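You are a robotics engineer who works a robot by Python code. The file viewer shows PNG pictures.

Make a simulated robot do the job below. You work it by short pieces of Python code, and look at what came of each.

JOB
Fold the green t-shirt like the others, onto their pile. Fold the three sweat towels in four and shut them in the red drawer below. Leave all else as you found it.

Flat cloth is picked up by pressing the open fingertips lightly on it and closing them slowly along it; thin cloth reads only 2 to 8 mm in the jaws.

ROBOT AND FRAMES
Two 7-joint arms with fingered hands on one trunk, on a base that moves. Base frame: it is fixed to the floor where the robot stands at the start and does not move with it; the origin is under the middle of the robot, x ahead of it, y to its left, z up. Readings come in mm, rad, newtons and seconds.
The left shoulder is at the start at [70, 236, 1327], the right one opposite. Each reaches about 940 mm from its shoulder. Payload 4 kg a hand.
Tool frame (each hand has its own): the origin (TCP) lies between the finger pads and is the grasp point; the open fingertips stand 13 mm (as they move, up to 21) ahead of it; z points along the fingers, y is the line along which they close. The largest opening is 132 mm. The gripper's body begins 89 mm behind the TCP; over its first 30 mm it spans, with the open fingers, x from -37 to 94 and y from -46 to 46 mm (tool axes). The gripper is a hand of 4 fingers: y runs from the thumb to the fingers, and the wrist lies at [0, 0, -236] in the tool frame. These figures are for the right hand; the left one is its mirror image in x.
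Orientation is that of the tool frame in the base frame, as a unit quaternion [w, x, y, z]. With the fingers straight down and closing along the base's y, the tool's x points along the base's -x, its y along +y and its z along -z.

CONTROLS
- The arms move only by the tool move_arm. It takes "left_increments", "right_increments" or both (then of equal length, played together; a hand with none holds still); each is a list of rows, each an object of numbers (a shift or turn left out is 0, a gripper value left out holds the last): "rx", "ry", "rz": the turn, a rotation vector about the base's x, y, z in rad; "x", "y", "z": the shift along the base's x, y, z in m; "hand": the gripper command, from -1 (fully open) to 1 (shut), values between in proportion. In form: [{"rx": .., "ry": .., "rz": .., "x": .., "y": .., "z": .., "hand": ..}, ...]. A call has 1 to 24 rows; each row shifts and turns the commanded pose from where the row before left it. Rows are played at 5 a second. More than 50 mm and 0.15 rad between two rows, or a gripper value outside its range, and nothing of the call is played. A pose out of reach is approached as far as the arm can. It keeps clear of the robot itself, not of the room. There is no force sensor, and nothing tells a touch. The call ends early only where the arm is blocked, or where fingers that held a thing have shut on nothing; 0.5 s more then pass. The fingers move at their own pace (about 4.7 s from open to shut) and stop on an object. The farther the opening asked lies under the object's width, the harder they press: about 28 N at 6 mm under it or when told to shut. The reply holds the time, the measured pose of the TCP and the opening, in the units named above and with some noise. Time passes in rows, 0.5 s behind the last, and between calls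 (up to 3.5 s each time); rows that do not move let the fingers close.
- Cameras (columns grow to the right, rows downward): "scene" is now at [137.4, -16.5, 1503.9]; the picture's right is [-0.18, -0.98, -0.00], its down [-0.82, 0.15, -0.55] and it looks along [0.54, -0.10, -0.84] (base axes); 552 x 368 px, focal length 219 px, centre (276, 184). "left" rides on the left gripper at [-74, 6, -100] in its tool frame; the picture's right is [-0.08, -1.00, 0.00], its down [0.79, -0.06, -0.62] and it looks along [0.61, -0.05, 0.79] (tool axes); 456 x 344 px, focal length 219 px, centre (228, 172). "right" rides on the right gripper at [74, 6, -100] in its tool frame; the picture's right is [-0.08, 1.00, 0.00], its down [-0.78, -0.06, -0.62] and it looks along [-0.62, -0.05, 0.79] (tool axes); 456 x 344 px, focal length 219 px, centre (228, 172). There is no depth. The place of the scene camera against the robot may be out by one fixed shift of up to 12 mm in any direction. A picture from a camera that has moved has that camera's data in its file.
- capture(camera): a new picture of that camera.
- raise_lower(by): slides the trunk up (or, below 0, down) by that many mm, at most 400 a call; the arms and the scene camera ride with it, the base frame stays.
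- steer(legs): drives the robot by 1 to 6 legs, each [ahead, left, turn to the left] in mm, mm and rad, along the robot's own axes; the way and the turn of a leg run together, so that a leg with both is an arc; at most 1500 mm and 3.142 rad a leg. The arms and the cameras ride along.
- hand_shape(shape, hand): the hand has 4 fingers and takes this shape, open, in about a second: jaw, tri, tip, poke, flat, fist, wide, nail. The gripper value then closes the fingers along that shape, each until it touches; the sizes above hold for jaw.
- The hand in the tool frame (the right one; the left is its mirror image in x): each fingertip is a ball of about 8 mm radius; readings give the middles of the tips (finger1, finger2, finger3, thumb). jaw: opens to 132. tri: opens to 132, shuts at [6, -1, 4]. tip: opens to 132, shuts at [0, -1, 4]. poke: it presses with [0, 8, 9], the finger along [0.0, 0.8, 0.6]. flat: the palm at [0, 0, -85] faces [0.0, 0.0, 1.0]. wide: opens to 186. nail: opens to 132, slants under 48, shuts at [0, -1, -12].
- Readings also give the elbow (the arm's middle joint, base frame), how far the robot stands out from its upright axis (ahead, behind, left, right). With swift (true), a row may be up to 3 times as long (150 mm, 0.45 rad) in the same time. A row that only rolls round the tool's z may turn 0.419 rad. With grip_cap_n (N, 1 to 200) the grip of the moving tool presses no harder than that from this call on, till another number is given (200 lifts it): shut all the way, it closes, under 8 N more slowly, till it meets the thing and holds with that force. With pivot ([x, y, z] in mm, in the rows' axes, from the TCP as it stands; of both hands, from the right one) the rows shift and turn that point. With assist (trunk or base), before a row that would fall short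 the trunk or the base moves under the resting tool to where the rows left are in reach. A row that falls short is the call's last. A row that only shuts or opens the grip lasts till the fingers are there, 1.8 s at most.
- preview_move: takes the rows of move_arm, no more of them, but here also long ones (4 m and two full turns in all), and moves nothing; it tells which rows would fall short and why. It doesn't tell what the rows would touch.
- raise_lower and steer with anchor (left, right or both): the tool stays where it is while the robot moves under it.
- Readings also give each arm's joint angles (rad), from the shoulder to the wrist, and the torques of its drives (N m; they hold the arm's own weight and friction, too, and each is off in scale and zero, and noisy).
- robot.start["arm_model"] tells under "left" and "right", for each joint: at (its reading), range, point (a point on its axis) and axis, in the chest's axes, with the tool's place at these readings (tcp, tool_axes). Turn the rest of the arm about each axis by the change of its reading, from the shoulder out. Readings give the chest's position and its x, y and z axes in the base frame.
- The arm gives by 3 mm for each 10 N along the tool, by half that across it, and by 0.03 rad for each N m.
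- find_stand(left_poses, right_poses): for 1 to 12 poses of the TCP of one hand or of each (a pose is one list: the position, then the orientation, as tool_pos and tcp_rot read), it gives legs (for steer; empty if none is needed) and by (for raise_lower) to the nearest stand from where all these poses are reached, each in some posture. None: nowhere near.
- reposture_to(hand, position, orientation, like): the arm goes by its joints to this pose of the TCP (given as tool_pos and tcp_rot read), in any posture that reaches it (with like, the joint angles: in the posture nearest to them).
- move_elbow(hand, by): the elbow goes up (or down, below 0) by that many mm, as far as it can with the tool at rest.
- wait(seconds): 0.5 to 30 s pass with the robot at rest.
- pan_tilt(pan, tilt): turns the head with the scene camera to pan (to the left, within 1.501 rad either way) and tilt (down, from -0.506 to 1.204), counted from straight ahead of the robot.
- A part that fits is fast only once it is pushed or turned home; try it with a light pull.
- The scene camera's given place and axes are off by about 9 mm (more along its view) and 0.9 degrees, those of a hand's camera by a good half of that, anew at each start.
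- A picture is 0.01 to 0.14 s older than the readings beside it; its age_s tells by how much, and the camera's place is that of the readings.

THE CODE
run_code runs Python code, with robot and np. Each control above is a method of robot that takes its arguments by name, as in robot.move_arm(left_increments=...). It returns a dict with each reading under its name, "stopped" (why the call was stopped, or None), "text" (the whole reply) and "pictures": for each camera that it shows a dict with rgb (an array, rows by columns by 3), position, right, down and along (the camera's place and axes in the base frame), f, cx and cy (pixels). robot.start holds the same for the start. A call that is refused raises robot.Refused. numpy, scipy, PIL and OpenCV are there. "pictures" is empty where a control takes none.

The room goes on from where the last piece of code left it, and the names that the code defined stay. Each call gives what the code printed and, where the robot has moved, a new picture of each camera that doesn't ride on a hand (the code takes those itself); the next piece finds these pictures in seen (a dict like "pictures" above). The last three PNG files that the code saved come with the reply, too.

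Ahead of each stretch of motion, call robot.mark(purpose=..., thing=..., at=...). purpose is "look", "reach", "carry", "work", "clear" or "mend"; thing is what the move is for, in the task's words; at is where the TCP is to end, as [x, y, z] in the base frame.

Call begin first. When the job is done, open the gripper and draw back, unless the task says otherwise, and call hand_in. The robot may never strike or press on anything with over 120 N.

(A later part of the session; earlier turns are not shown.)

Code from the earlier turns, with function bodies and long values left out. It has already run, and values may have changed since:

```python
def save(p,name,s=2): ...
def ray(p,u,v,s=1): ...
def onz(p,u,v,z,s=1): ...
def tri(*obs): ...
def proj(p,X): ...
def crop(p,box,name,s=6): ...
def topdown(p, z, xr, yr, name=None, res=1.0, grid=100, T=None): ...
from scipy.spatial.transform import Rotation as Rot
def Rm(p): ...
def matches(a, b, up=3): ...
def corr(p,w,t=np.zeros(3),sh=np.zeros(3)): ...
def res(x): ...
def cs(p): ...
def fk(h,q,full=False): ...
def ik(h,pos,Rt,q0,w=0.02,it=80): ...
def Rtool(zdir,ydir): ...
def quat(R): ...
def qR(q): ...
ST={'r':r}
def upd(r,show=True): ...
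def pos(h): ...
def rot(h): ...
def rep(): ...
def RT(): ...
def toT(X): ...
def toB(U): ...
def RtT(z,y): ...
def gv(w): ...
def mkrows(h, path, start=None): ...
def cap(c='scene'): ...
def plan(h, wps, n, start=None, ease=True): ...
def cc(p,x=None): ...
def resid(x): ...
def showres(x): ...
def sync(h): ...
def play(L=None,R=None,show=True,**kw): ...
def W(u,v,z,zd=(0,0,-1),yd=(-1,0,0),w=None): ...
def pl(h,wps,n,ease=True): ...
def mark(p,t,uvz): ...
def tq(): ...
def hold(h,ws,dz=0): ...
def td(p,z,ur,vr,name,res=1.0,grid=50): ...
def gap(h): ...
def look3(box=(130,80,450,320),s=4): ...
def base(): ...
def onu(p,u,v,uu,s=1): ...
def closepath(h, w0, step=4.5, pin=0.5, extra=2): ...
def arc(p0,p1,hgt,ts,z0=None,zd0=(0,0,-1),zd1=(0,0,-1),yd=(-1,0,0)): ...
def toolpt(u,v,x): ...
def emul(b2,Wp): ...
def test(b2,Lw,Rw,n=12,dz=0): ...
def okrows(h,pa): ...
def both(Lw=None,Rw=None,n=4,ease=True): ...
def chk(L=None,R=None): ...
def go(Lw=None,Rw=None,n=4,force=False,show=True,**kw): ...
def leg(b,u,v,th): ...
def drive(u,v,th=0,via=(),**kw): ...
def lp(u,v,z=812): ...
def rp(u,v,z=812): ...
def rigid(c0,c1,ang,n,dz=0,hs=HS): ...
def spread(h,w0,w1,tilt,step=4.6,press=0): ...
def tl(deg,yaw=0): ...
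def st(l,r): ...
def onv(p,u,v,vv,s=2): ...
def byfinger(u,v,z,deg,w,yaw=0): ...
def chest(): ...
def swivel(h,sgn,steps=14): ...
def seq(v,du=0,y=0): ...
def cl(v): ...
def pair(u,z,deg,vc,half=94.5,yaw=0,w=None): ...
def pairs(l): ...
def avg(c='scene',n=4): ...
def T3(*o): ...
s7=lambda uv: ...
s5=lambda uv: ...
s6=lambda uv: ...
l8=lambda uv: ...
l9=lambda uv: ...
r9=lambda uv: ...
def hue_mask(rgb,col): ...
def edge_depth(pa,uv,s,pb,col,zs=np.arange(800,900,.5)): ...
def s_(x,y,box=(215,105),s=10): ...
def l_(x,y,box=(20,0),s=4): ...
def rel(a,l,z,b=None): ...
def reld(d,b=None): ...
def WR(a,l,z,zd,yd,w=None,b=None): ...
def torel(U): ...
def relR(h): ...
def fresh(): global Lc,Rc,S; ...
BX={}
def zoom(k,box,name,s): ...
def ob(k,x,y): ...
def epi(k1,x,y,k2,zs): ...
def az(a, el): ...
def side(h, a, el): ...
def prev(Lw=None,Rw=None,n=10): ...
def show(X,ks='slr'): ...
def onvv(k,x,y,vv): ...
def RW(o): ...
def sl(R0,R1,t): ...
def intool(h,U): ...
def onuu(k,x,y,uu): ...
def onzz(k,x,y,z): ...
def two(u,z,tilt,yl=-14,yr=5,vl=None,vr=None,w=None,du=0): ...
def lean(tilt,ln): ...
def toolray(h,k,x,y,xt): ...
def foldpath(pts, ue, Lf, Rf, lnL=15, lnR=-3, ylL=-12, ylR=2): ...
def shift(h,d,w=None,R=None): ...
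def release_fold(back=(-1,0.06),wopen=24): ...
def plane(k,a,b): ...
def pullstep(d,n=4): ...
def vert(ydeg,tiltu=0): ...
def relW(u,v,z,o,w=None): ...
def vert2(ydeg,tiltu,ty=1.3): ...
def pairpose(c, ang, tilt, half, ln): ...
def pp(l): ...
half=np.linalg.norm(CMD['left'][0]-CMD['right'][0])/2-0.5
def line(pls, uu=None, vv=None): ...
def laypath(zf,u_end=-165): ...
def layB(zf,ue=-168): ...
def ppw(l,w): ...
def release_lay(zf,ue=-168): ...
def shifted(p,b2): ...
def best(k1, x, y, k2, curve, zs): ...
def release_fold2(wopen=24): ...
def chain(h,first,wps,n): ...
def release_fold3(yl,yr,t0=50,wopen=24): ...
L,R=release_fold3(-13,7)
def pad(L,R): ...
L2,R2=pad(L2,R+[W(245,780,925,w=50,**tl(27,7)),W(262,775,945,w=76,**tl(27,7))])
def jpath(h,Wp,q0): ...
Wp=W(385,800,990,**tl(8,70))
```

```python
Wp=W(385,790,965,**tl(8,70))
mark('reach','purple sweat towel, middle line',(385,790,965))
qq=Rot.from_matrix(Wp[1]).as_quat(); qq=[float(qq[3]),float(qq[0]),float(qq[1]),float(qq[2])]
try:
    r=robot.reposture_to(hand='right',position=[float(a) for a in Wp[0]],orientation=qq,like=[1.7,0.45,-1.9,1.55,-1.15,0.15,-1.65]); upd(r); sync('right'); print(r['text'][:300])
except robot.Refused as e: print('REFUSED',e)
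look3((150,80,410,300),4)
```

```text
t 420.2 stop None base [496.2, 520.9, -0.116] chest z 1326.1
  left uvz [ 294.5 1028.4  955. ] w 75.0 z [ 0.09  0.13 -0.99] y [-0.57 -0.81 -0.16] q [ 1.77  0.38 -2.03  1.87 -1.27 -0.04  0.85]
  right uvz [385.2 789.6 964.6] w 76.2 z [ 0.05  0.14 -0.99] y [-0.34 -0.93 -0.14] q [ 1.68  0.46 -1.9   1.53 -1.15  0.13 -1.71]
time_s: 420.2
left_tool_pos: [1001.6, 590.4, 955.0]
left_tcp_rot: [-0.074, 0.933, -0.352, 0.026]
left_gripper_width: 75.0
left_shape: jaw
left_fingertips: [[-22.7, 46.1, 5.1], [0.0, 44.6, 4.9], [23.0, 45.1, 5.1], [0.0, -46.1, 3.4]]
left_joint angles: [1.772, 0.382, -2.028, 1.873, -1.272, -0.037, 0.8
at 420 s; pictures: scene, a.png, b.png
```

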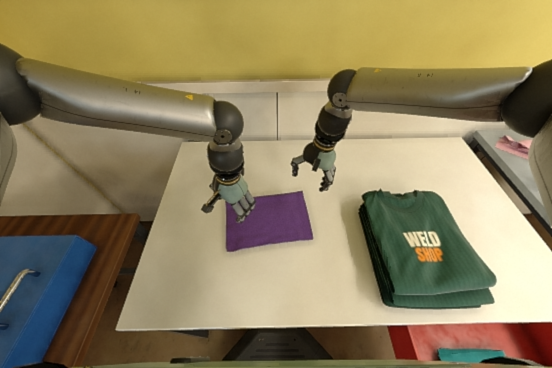

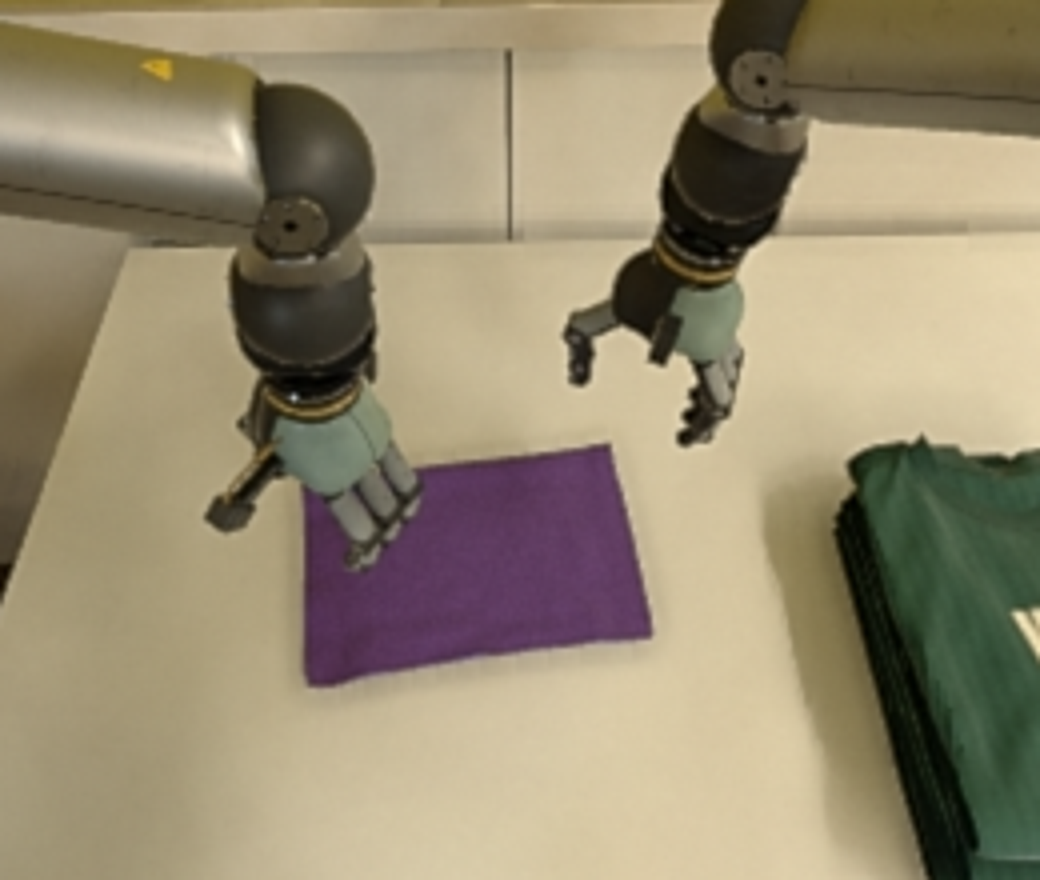

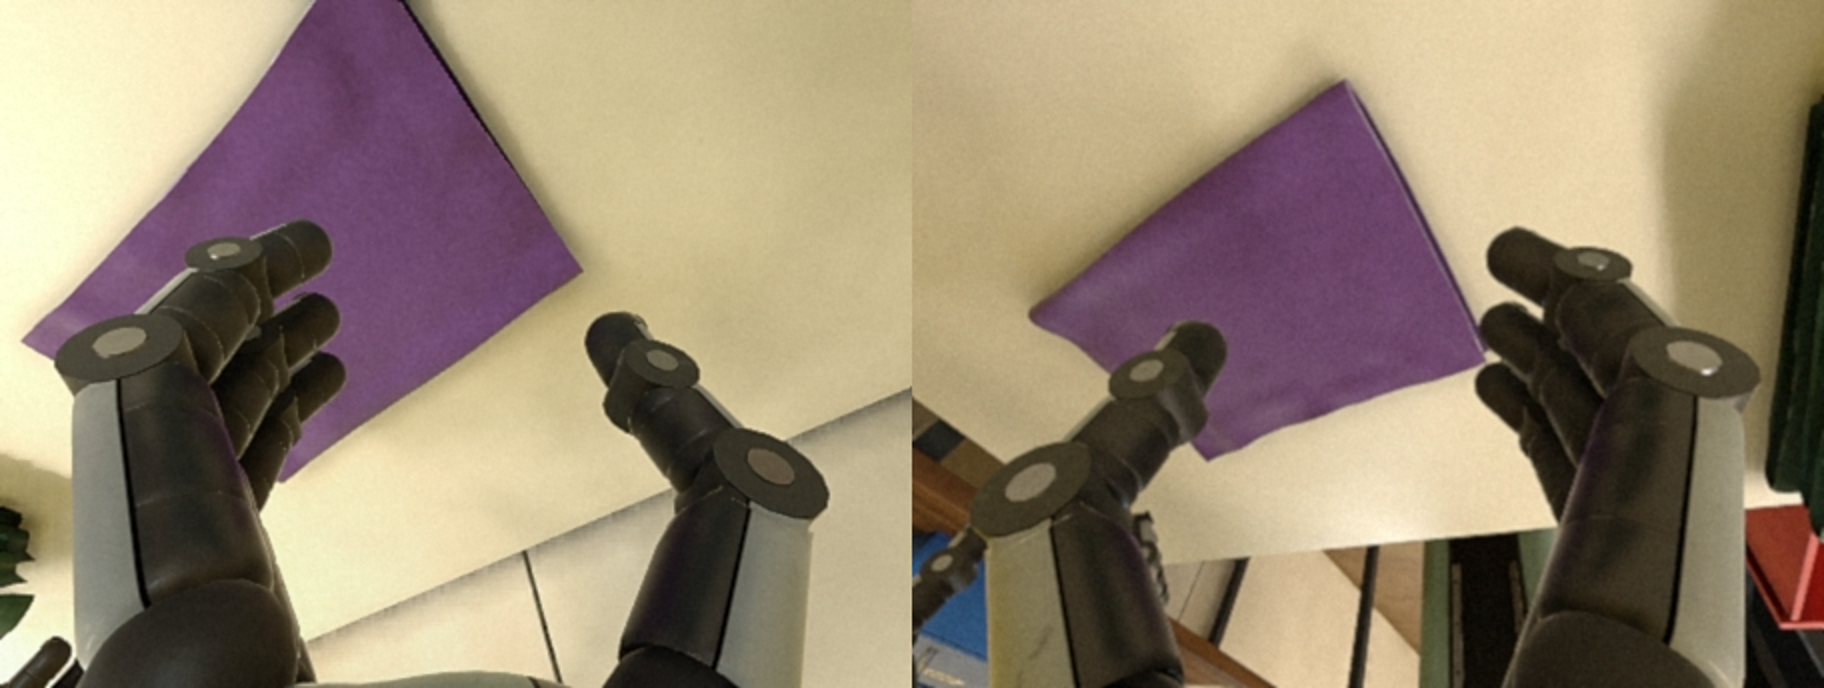

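```python
print('near mid',onzz('s',480,657,810),'far mid',onzz('s',455,464,811),onzz('r',1180,193,811))
def crease_pose(Pn,Pf,z,ln,ty=0,w=76):
    Pn=np.array(Pn,float);Pf=np.array(Pf,float); e=np.r_[Pf-Pn,0]; e/=np.linalg.norm(e); y=np.array([e[1],-e[0],0]); out=[]
    for Pp,sg in((Pn,1),(Pf,-1)):
        zd=np.array([0,0,-1.])+sg*e*np.tan(np.radians(ln))+y*np.tan(np.radians(ty)); out.append(W(*Pp,z,zd,y,w))
    return out
Pn,Pf=(258,919.5),(399,936.5)
a1=crease_pose(np.add(Pn,(0,15)),np.add(Pf,(3,-20)),895,6); a2=crease_pose(Pn,Pf,850,6); a3=crease_pose(Pn,Pf,828,4.5,1.3); a4=crease_pose(Pn,Pf,820.5,4.5,1.3)
mark('reach','purple sweat towel, middle line',(328,928,821))
ok=go([a1[0],a2[0],a3[0]],[a1[1],a2[1],a3[1]],n=10)
look3((150,80,410,300),4)
```

```text
near mid [232. 920. 810.] far mid [425. 945. 811.] [428. 916. 811.]
['right hand would fall short: row 7, 8, 9 (row 7: the arm would meet the other arm; short by 7.0 mm and 0.035 rad; another posture of the arm reaches the last pose; with assist the robot looks for a place from which the rows are in reach)']
at 420 s; pictures: scene, a.png, b.png
```

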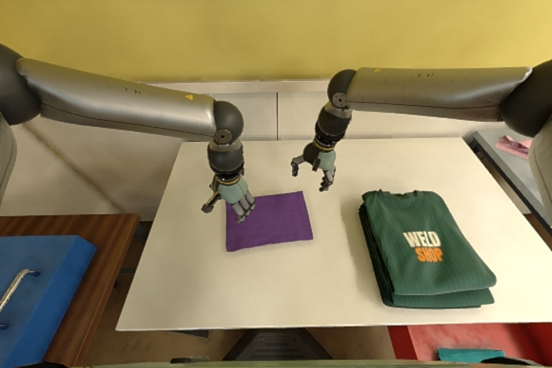

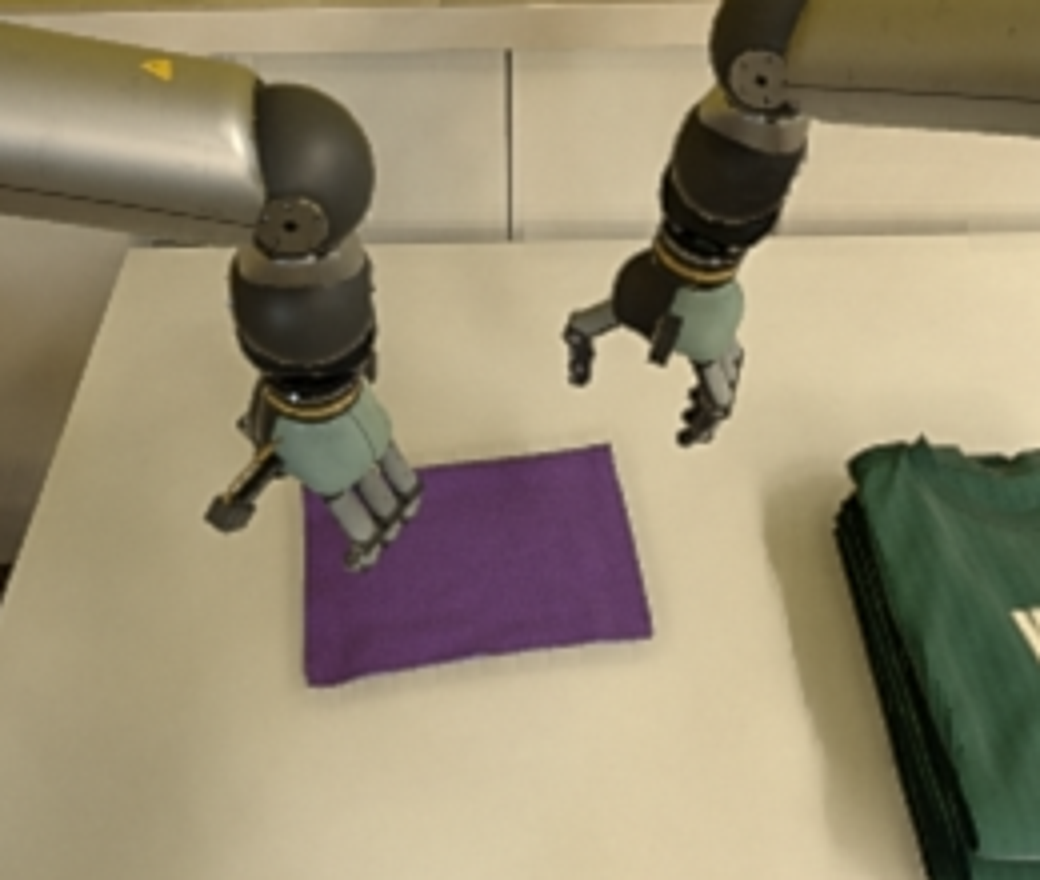

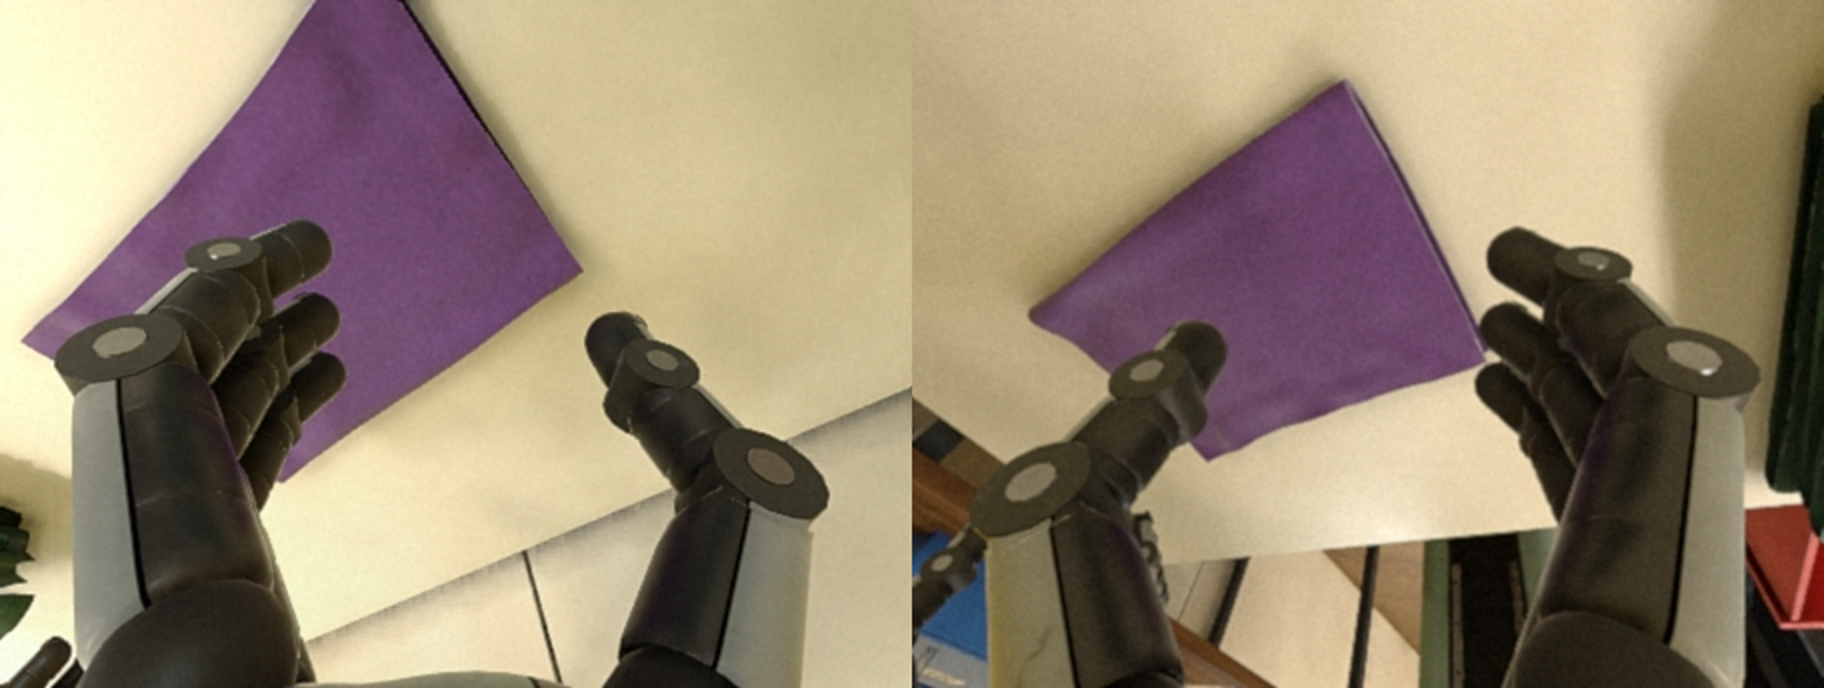

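```python
def seq(ln0,ln,b2=None,ty=1.3):
    a=[crease_pose(np.add(Pn,(0,15)),np.add(Pf,(3,-20)),895,ln0),crease_pose(Pn,Pf,850,ln0),crease_pose(Pn,Pf,821,ln,ty)]
    if b2 is not None: a=[[emul(b2,x) for x in y] for y in a]
    return [x[0] for x in a],[x[1] for x in a]
for ln0,ln in((6,6),(8,8),(8,5)):
    print(ln0,ln,end=' ');prev(*seq(ln0,ln),10)
print('right only',end=' '); prev(None,seq(6,4.5)[1],10)
for b2 in((-200,860,0.15),(-190,830,0.22)):
    print(b2,end=' '); prev(*seq(6,4.5,b2),10)
```

```text
6 6 10 ['every row is in reach']
8 8 10 ['right hand would fall short: row 7, 8, 9 (row 7: the arm would meet the other arm; short by 13.0 mm and 0.07 rad; another posture of the arm reaches the last pose; with assist the robot looks for a place from which the rows are in reach)']
8 5 10 ['right hand would fall short: row 7, 8 (row 7: the arm would meet the other arm; short by 13.0 mm and 0.07 rad; another posture of the arm reaches the last pose; with assist the robot looks for a place from which the rows are in reach)']
right only 10 ['every row is in reach']
(-200, 860, 0.15) 10 ['every row is in reach']
(-190, 830, 0.22) 10 ['every row is in reach']
at 420 s; pictures: scene
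```

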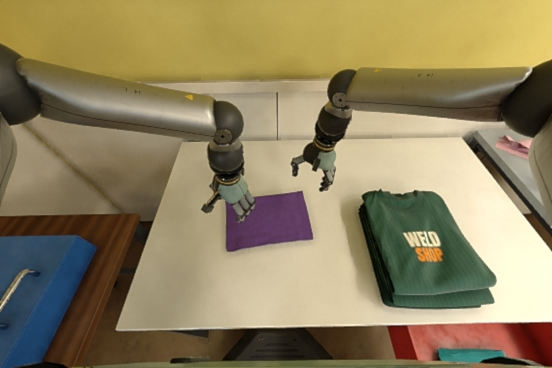

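```python
drive(-190,845,0.18)
ok=go([a1[0],a2[0],a3[0]],[a1[1],a2[1],a3[1]],n=10)
look3((150,80,410,300),4)
```

```text
t 421.8 stop None base [497.6, 459.8, 0.072] chest z 1326.1
  left uvz [ 273.4 1058.   954.7] w 75.0 z [ 0.06  0.14 -0.99] y [-0.41 -0.9  -0.16] q [ 1.77  0.38 -2.03  1.87 -1.27 -0.04  0.85]
  right uvz [405.4 840.7 964.6] w 76.2 z [ 0.02  0.14 -0.99] y [-0.16 -0.98 -0.14] q [ 1.68  0.46 -1.91  1.53 -1.15  0.13 -1.71]
  base uv [-191.932  842.726    0.183]
t 424.8 stop None base [497.5, 459.8, 0.072] chest z 1327.0
  left uvz [257.2 920.5 828.1] w 75.0 z [ 0.08 -0.01 -1.  ] y [ 0.12 -0.99  0.02] q [ 1.42  0.14 -1.99  1.64 -1.11 -0.25  1.42]
  right uvz [399.1 936.7 828.1] w 76.2 z [-0.07 -0.03 -1.  ] y [ 0.12 -0.99  0.02] q [ 1.44 -0.13 -2.18  0.77 -1.1   0.37 -2.07]
  err {'left': [-0.8, 1.0, 0.1], 'right': [0.1, 0.2, 0.1]}
at 425 s; pictures: scene, a.png, b.png
```

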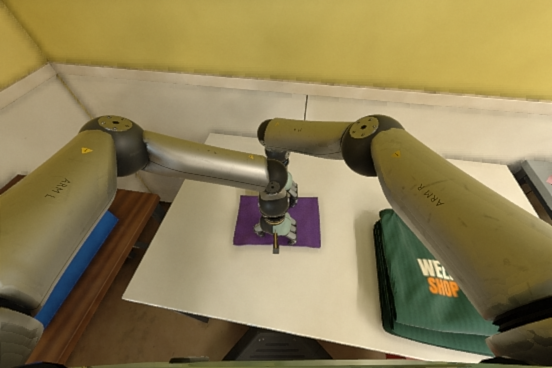

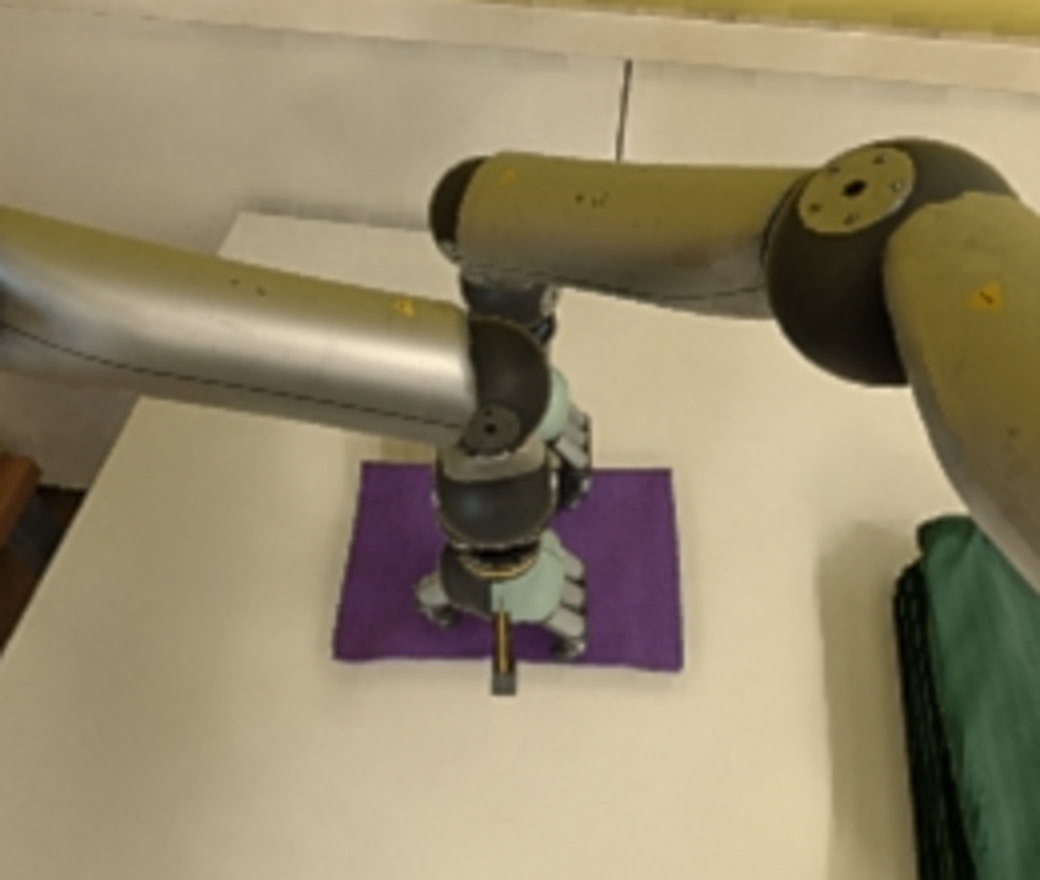

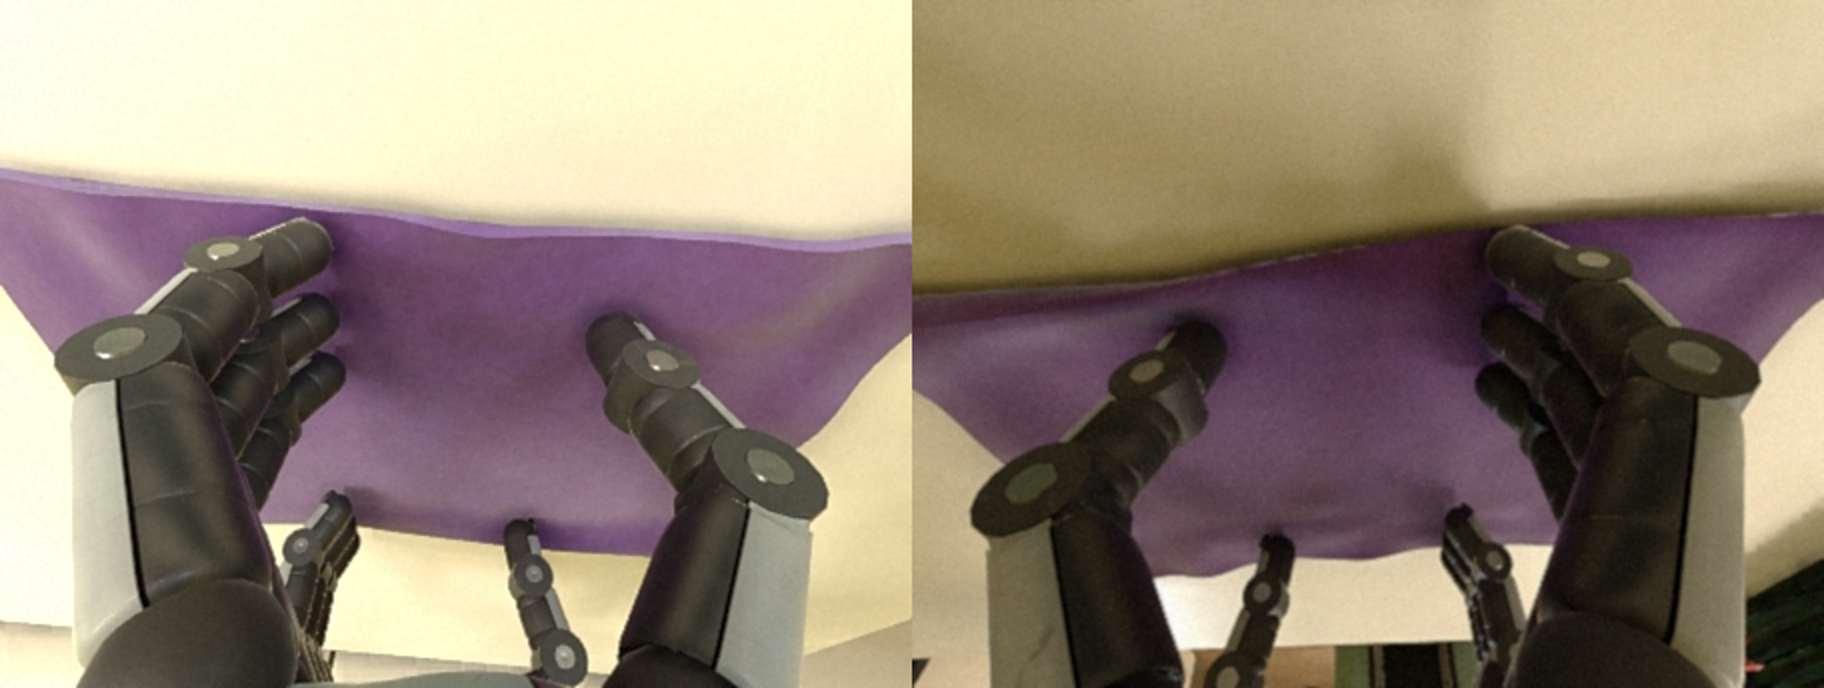

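```python
BX['s']=((150,80),4)
c4=[onzz('s',*xy,811) for xy in((333,658),(683,670),(362,462),(671,469))]; print(c4)
mn=(c4[0]+c4[1])[:2]/2; mf=(c4[2]+c4[3])[:2]/2; e=(mf-mn)/np.linalg.norm(mf-mn); print(mn,mf,mn+27*e,mf-27*e)
Pn=mn+28*e; Pf=mf-27*e
if np.linalg.norm(Pn-(258,919.5))<8 and np.linalg.norm(Pf-(399,936.5))<8:
    a4=crease_pose(Pn,Pf,819.5,4.5,1.3)
    L=pl('left',[a4[0]],3);R=pl('right',[a4[1]],3)
    if chk(L,R):
        play(L,R)
        mark('work','purple sweat towel, gather the middle line',(328,928,820))
        ws=[72,67,62,57,52,47,44]
        play(hold('left',ws),hold('right',ws))
look3((150,80,410,300),4)
```

```text
[array([ 210., 1061.,  811.]), array([249., 774., 811.]), array([ 405., 1090.,  811.]), array([446., 795., 811.])]
[229.5 917.5] [425.5 942.5] [256.283 920.916] [398.717 939.084]
t 425.9 stop None base [497.5, 459.7, 0.072] chest z 1327.4
  left uvz [256.2 920.9 822.6] w 75.3 z [ 0.08 -0.01 -1.  ] y [ 0.13 -0.99  0.02] q [ 1.41  0.14 -2.    1.62 -1.1  -0.26  1.41]
  right uvz [398.9 939.3 823.1] w 75.6 z [-0.07 -0.03 -1.  ] y [ 0.13 -0.99  0.02] q [ 1.42 -0.16 -2.2   0.72 -1.09  0.39 -2.09]
  err {'left': [-1.1, -0.1, 3.1], 'right': [0.2, 0.2, 3.6]}
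t 429.6 stop None base [497.5, 459.7, 0.072] chest z 1327.2
  left uvz [256.5 921.3 821.8] w 31.6 z [ 0.08 -0.01 -1.  ] y [ 0.13 -0.99  0.02] q [ 1.41  0.14 -2.    1.62 -1.1  -0.26  1.41]
  right uvz [399.4 939.1 821.9] w 31.6 z [-0.07 -0.04 -1.  ] y [ 0.13 -0.99  0.03] q [ 1.42 -0.16 -2.21  0.72 -1.1   0.39 -2.09]
  err {'left': [-0.7, 0.2, 2.3], 'right': [0.7, 0.0, 2.4]}
at 430 s; pictures: scene, a.png, b.png
```

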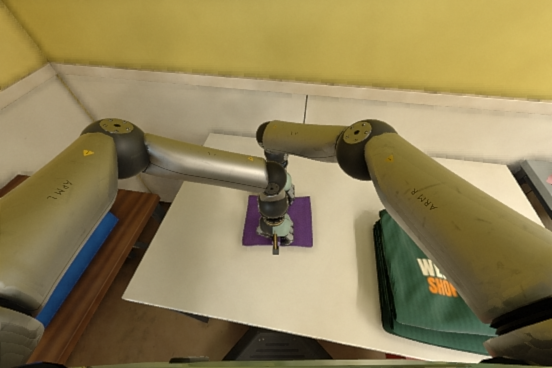

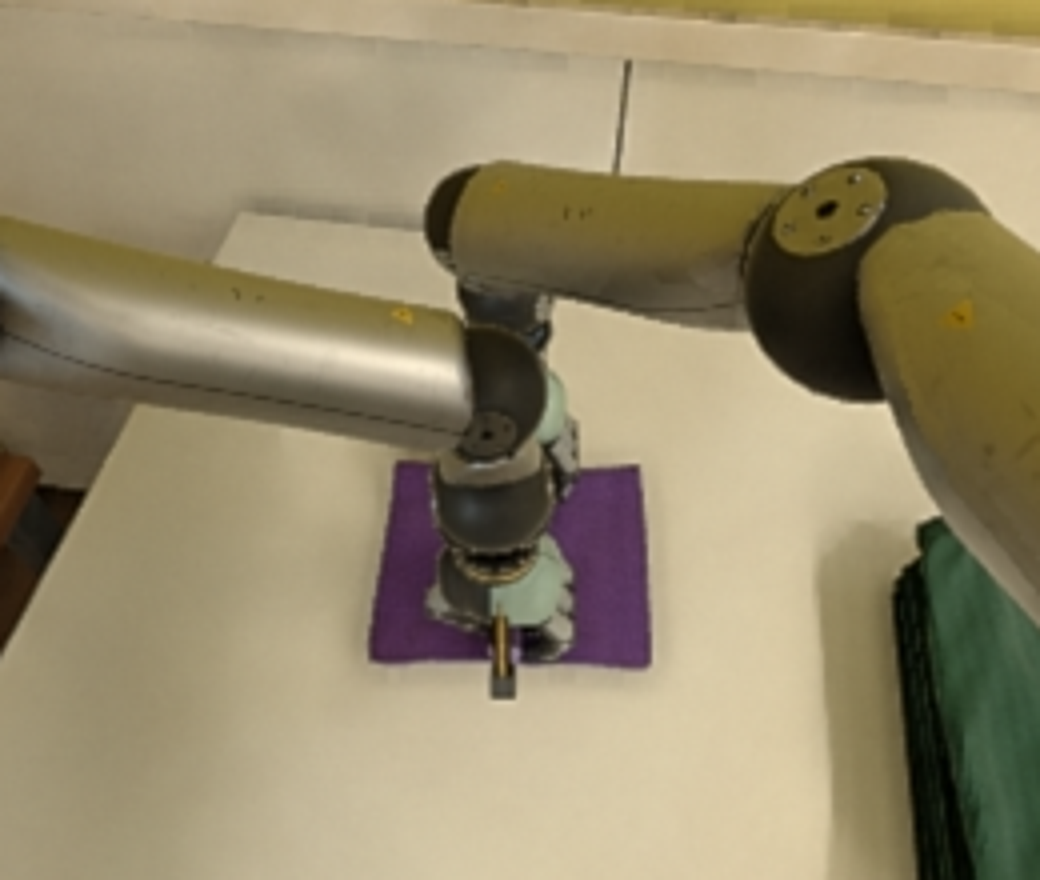

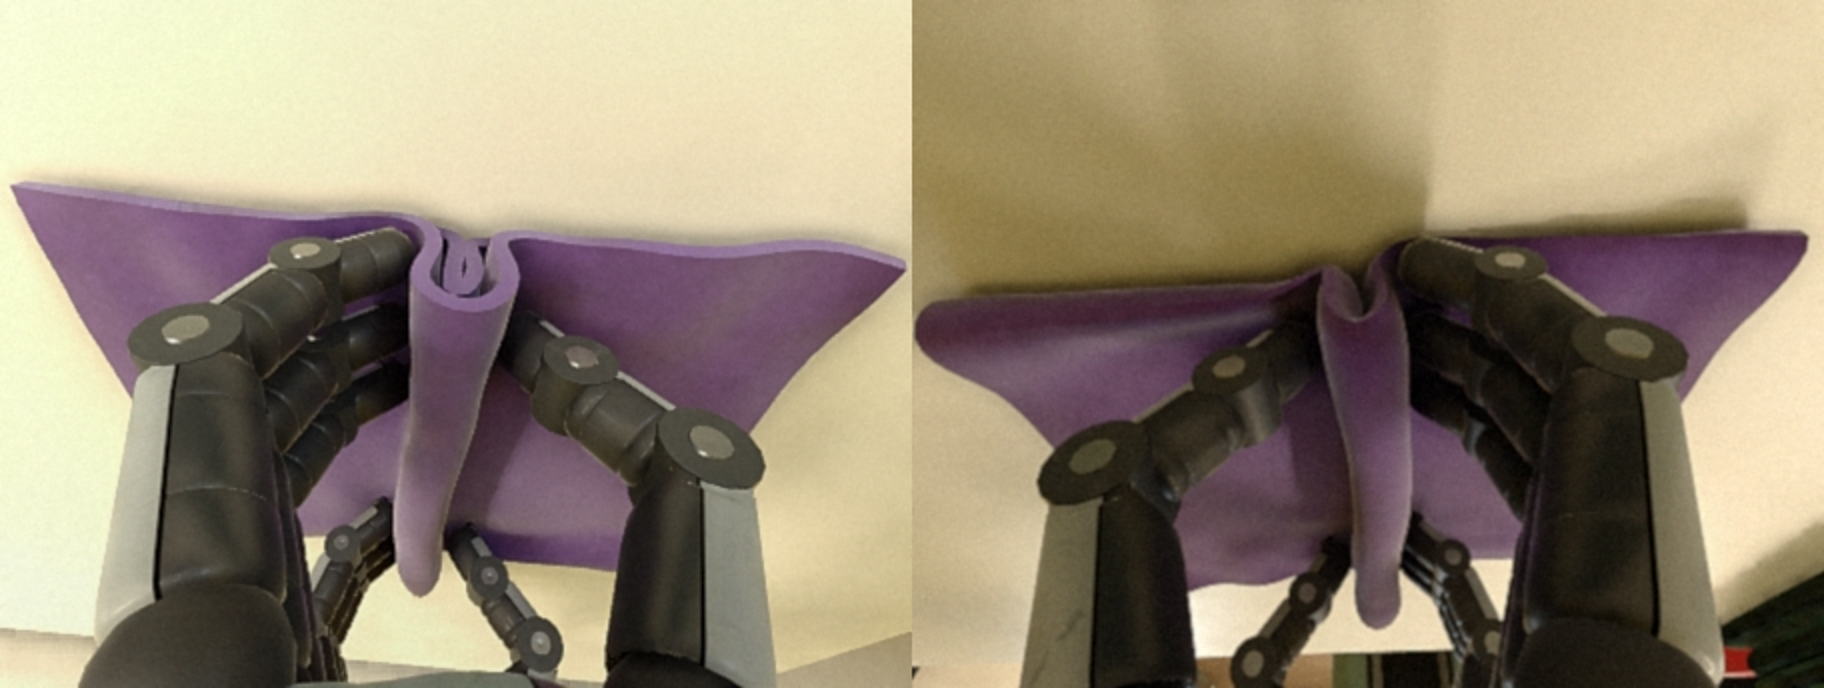

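```python
def lift_turn(Pn,Pf):
    global half
    Pn=np.array(Pn);Pf=np.array(Pf); c=(Pn+Pf)/2; half=np.linalg.norm(Pf-Pn)/2-1.2
    a0=90+np.degrees(np.arctan2(*(Pf-Pn)[::-1])); a1_=np.degrees(base()[2]); c1=np.array(rel(560,0,0)[:2])
    l=[((*c,850),a0,0,half+1,4.5),((*c,915),a0,0,half+0.6,5),((*c,970),a0-4,0,half,6)]
    for t,z,tilt,ln in((0.27,1005,2,7),(0.52,1025,5,8),(0.76,1038,10,9),(1,1040,18,10)): l.append(((*(c+t*(c1-c)),z),a0+t*(a1_-a0),tilt,half,ln))
    return pp(l)
ws=[36,28,20,12,5,0,0,0]
play(hold('left',ws),hold('right',ws),show=False); print(gap('left'),gap('right'))
mark('work','purple sweat towel, second fold',rel(560,0,1040))
ok=go(*lift_turn(Pn,Pf),n=17); print(ok,gap('left'),gap('right'))
look3((150,80,410,300),4)
```

```text
28.0 28.0
t 436.4 stop None base [497.5, 459.8, 0.072] chest z 1326.0
  left uvz [ 345.  1013.6 1041. ] w 11.8 z [ 0.33 -0.12 -0.94] y [-0.93 -0.18 -0.31] q [ 1.92  0.51 -1.98  1.95 -1.02 -0.09 -0.18]
  right uvz [ 371.1  875.3 1040.6] w 10.4 z [ 0.26  0.23 -0.94] y [-0.94 -0.17 -0.3 ] q [ 1.72  0.56 -1.72  1.92 -1.22 -0.17 -0.26]
  err {'left': [-0.8, 0.0, 1.0], 'right': [-0.2, -0.4, 0.6]}
True 24.4 23.7
at 437 s; pictures: scene, a.png, b.png
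```

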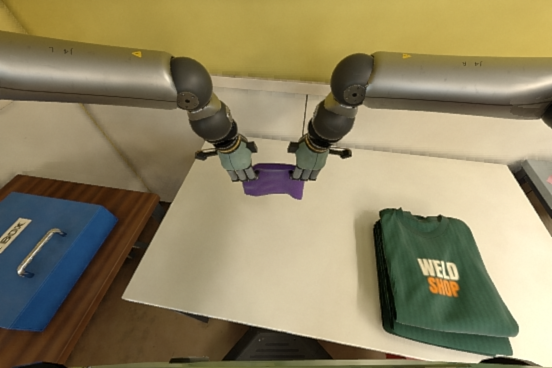

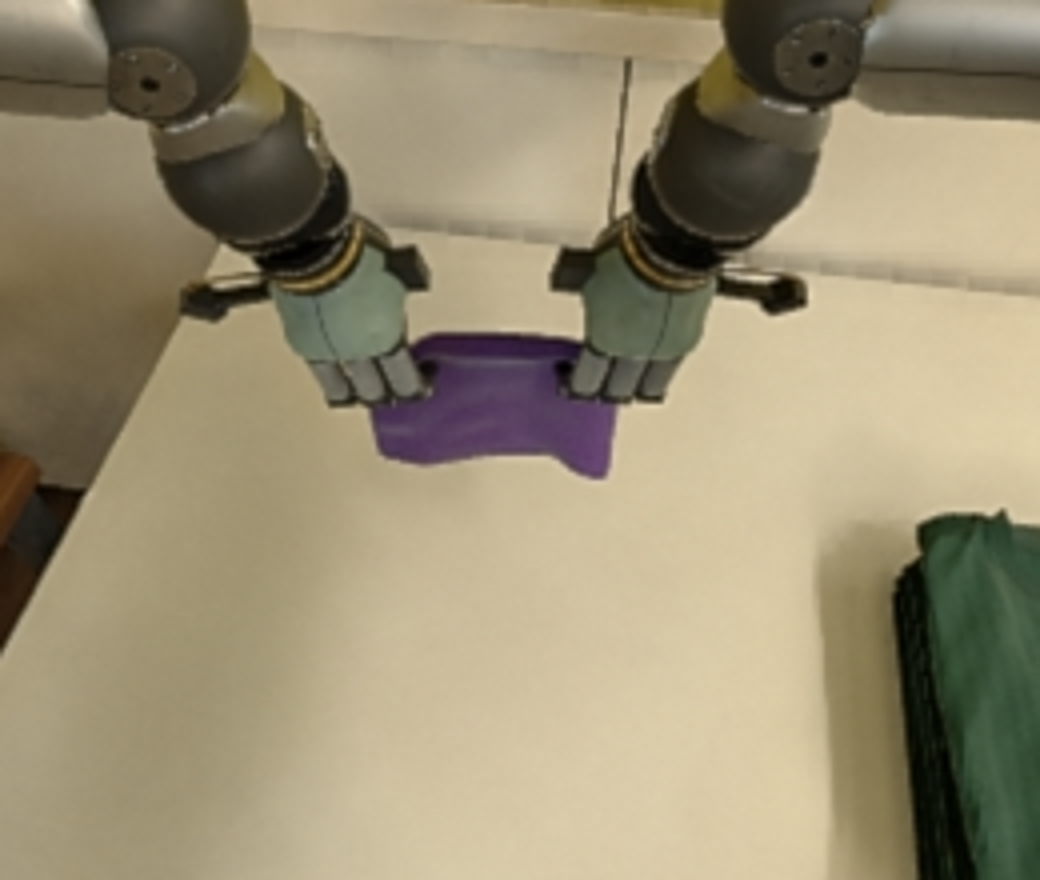

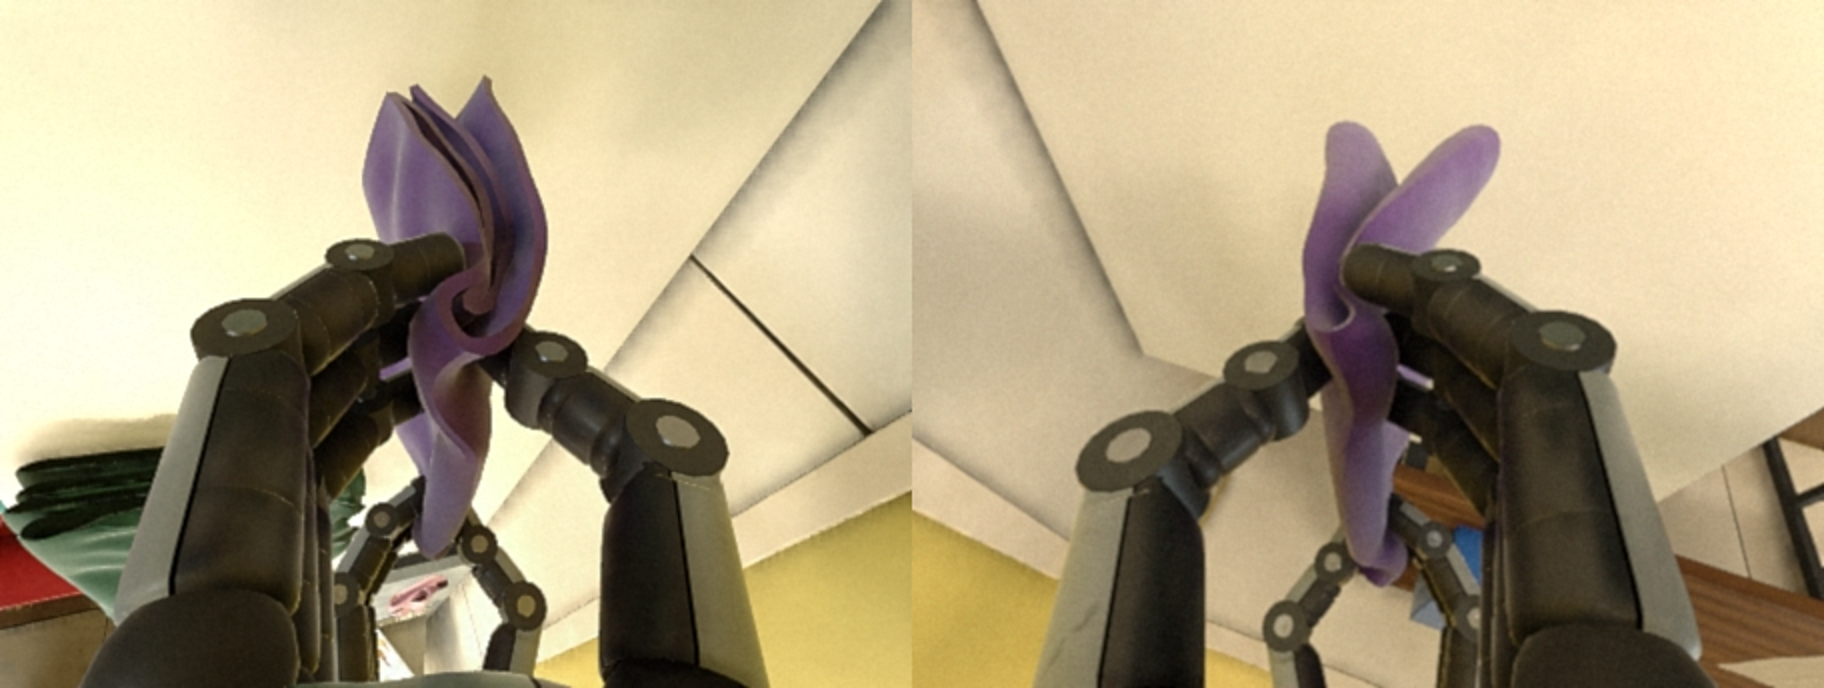

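```python
mark('carry','purple sweat towel',(-80,300,1040))
drive(-640,300,0,via=[(-540,770,0)])
look3((150,130,410,350),4)
```

```text
t 441.5 stop None base [-4.5, -25.3, -0.112] chest z 1325.7
  left uvz [ -78.1  375.4 1040.3] w 11.8 z [ 0.3  -0.17 -0.94] y [-0.95 -0.01 -0.31] q [ 1.92  0.51 -1.98  1.95 -1.02 -0.09 -0.18]
  right uvz [ -78.   234.6 1040.5] w 7.6 z [ 0.3   0.17 -0.94] y [-0.95 -0.   -0.3 ] q [ 1.72  0.56 -1.72  1.92 -1.22 -0.17 -0.26]
  base uv [-637.206  304.992   -0.001]
at 442 s; pictures: scene, a.png, b.png
```

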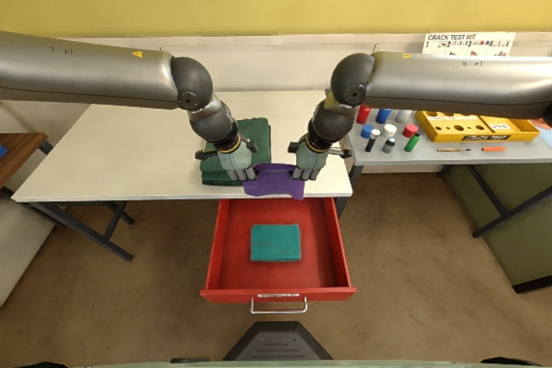

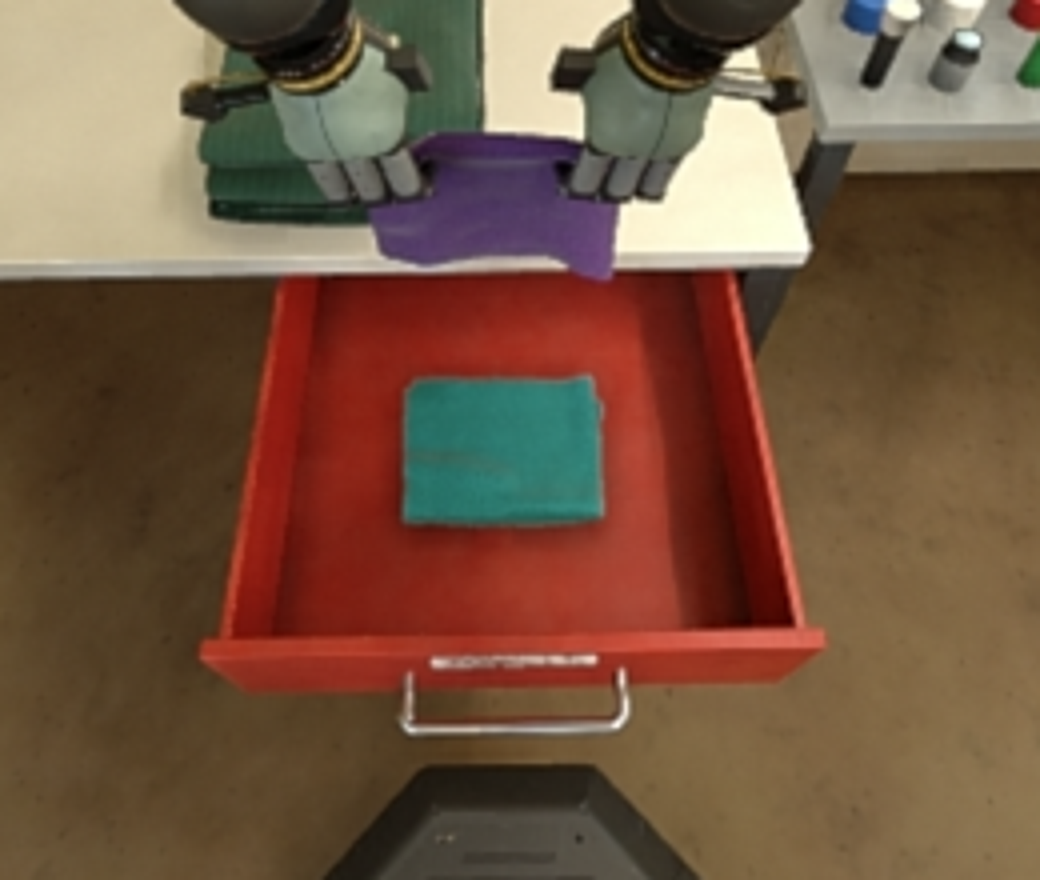

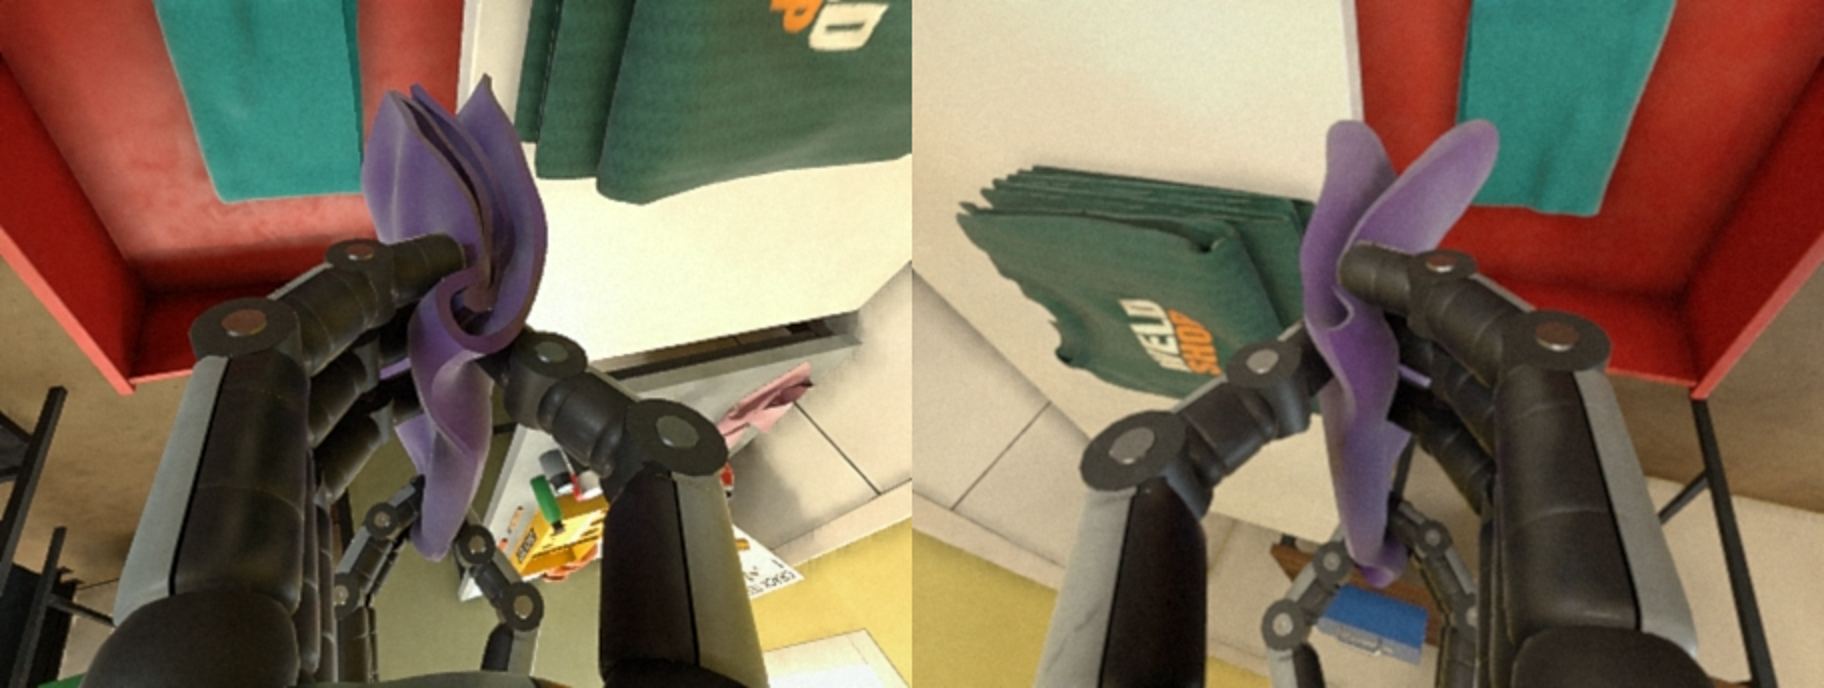

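```python
BX['s']=((150,130),4); BX['l']=((0,0),2); BX['r']=((-456,0),2)
print('teal near L',T3(ob('r',1597,214),ob('s',403,522)),'near R',T3(ob('l',222,202),ob('s',605,517)))
print([onzz('s',*xy,655).tolist() for xy in((410,378),(595,377),(403,522),(605,517))])
print('table edge',onzz('s',100,262,804.5),onzz('s',700,253,804.5),onzz('r',1347,60,804.5),onzz('l',482,40,804.5))
print('flap',T3(ob('l',390,93),ob('s',383,255)),T3(ob('r',1490,125),ob('s',603,280)))
```

```text
teal near L (array([-208.,  403.,  662.]), [1.0, 1.0]) near R (array([-207.,  207.,  665.]), [0.8, 0.8])
[[-53.0, 404.0, 655.0], [-54.0, 205.0, 655.0], [-207.0, 403.0, 655.0], [-205.0, 206.0, 655.0]]
table edge [  1. 697. 804.] [  2. 109. 804.] [  2. 226. 804.] [  7. 387. 804.]
flap (array([-77., 400., 923.]), [0.9, 0.9]) (array([-99., 220., 913.]), [1.3, 1.3])
at 442 s; pictures: none, as the robot has not moved
```

```python
vc=305
def lay(zf,zend,ue=-166):
    A=[((-70,vc,940),0,26,half,10),((-50,vc,zf+185),0,34,half,9),((-43,vc,zf+150),0,36,half,9)]
    B=[((u,vc,z),0,36,half,9) for u,z in ((-48,zf+134),(-69,zf+120),(-95,zf+104),(-122,zf+82),(-147,(zf+zend)/2+54),(ue,zend+33))]
    return A,B
A,B=lay(655,665)
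mark('carry','purple sweat towel, into the red drawer',(-166,vc,698))
r=prev(*pp(A+B),20)
if 'every row is in reach' in r:
    go(*pp(A),n=7,show=False); go(*pp(B),n=11)
look3((170,170,390,350),5)
```

```text
20 ['every row is in reach']
t 446.2 stop None base [-4.5, -25.5, -0.112] chest z 1325.5
  left uvz [-167.5  372.5  698.8] w 9.5 z [ 0.58 -0.16 -0.8 ] y [-0.81 -0.   -0.59] q [ 1.01  0.46 -2.22  1.66  0.06 -0.93 -1.05]
  right uvz [-167.2  234.   698.3] w 7.3 z [ 0.58  0.15 -0.8 ] y [-0.81  0.   -0.59] q [ 1.02  0.44 -2.24  1.65  0.05 -0.94 -1.02]
  err {'left': [-1.5, -2.6, 0.8], 'right': [-1.2, -0.9, 0.3]}
at 446 s; pictures: scene, a.png, b.png
```

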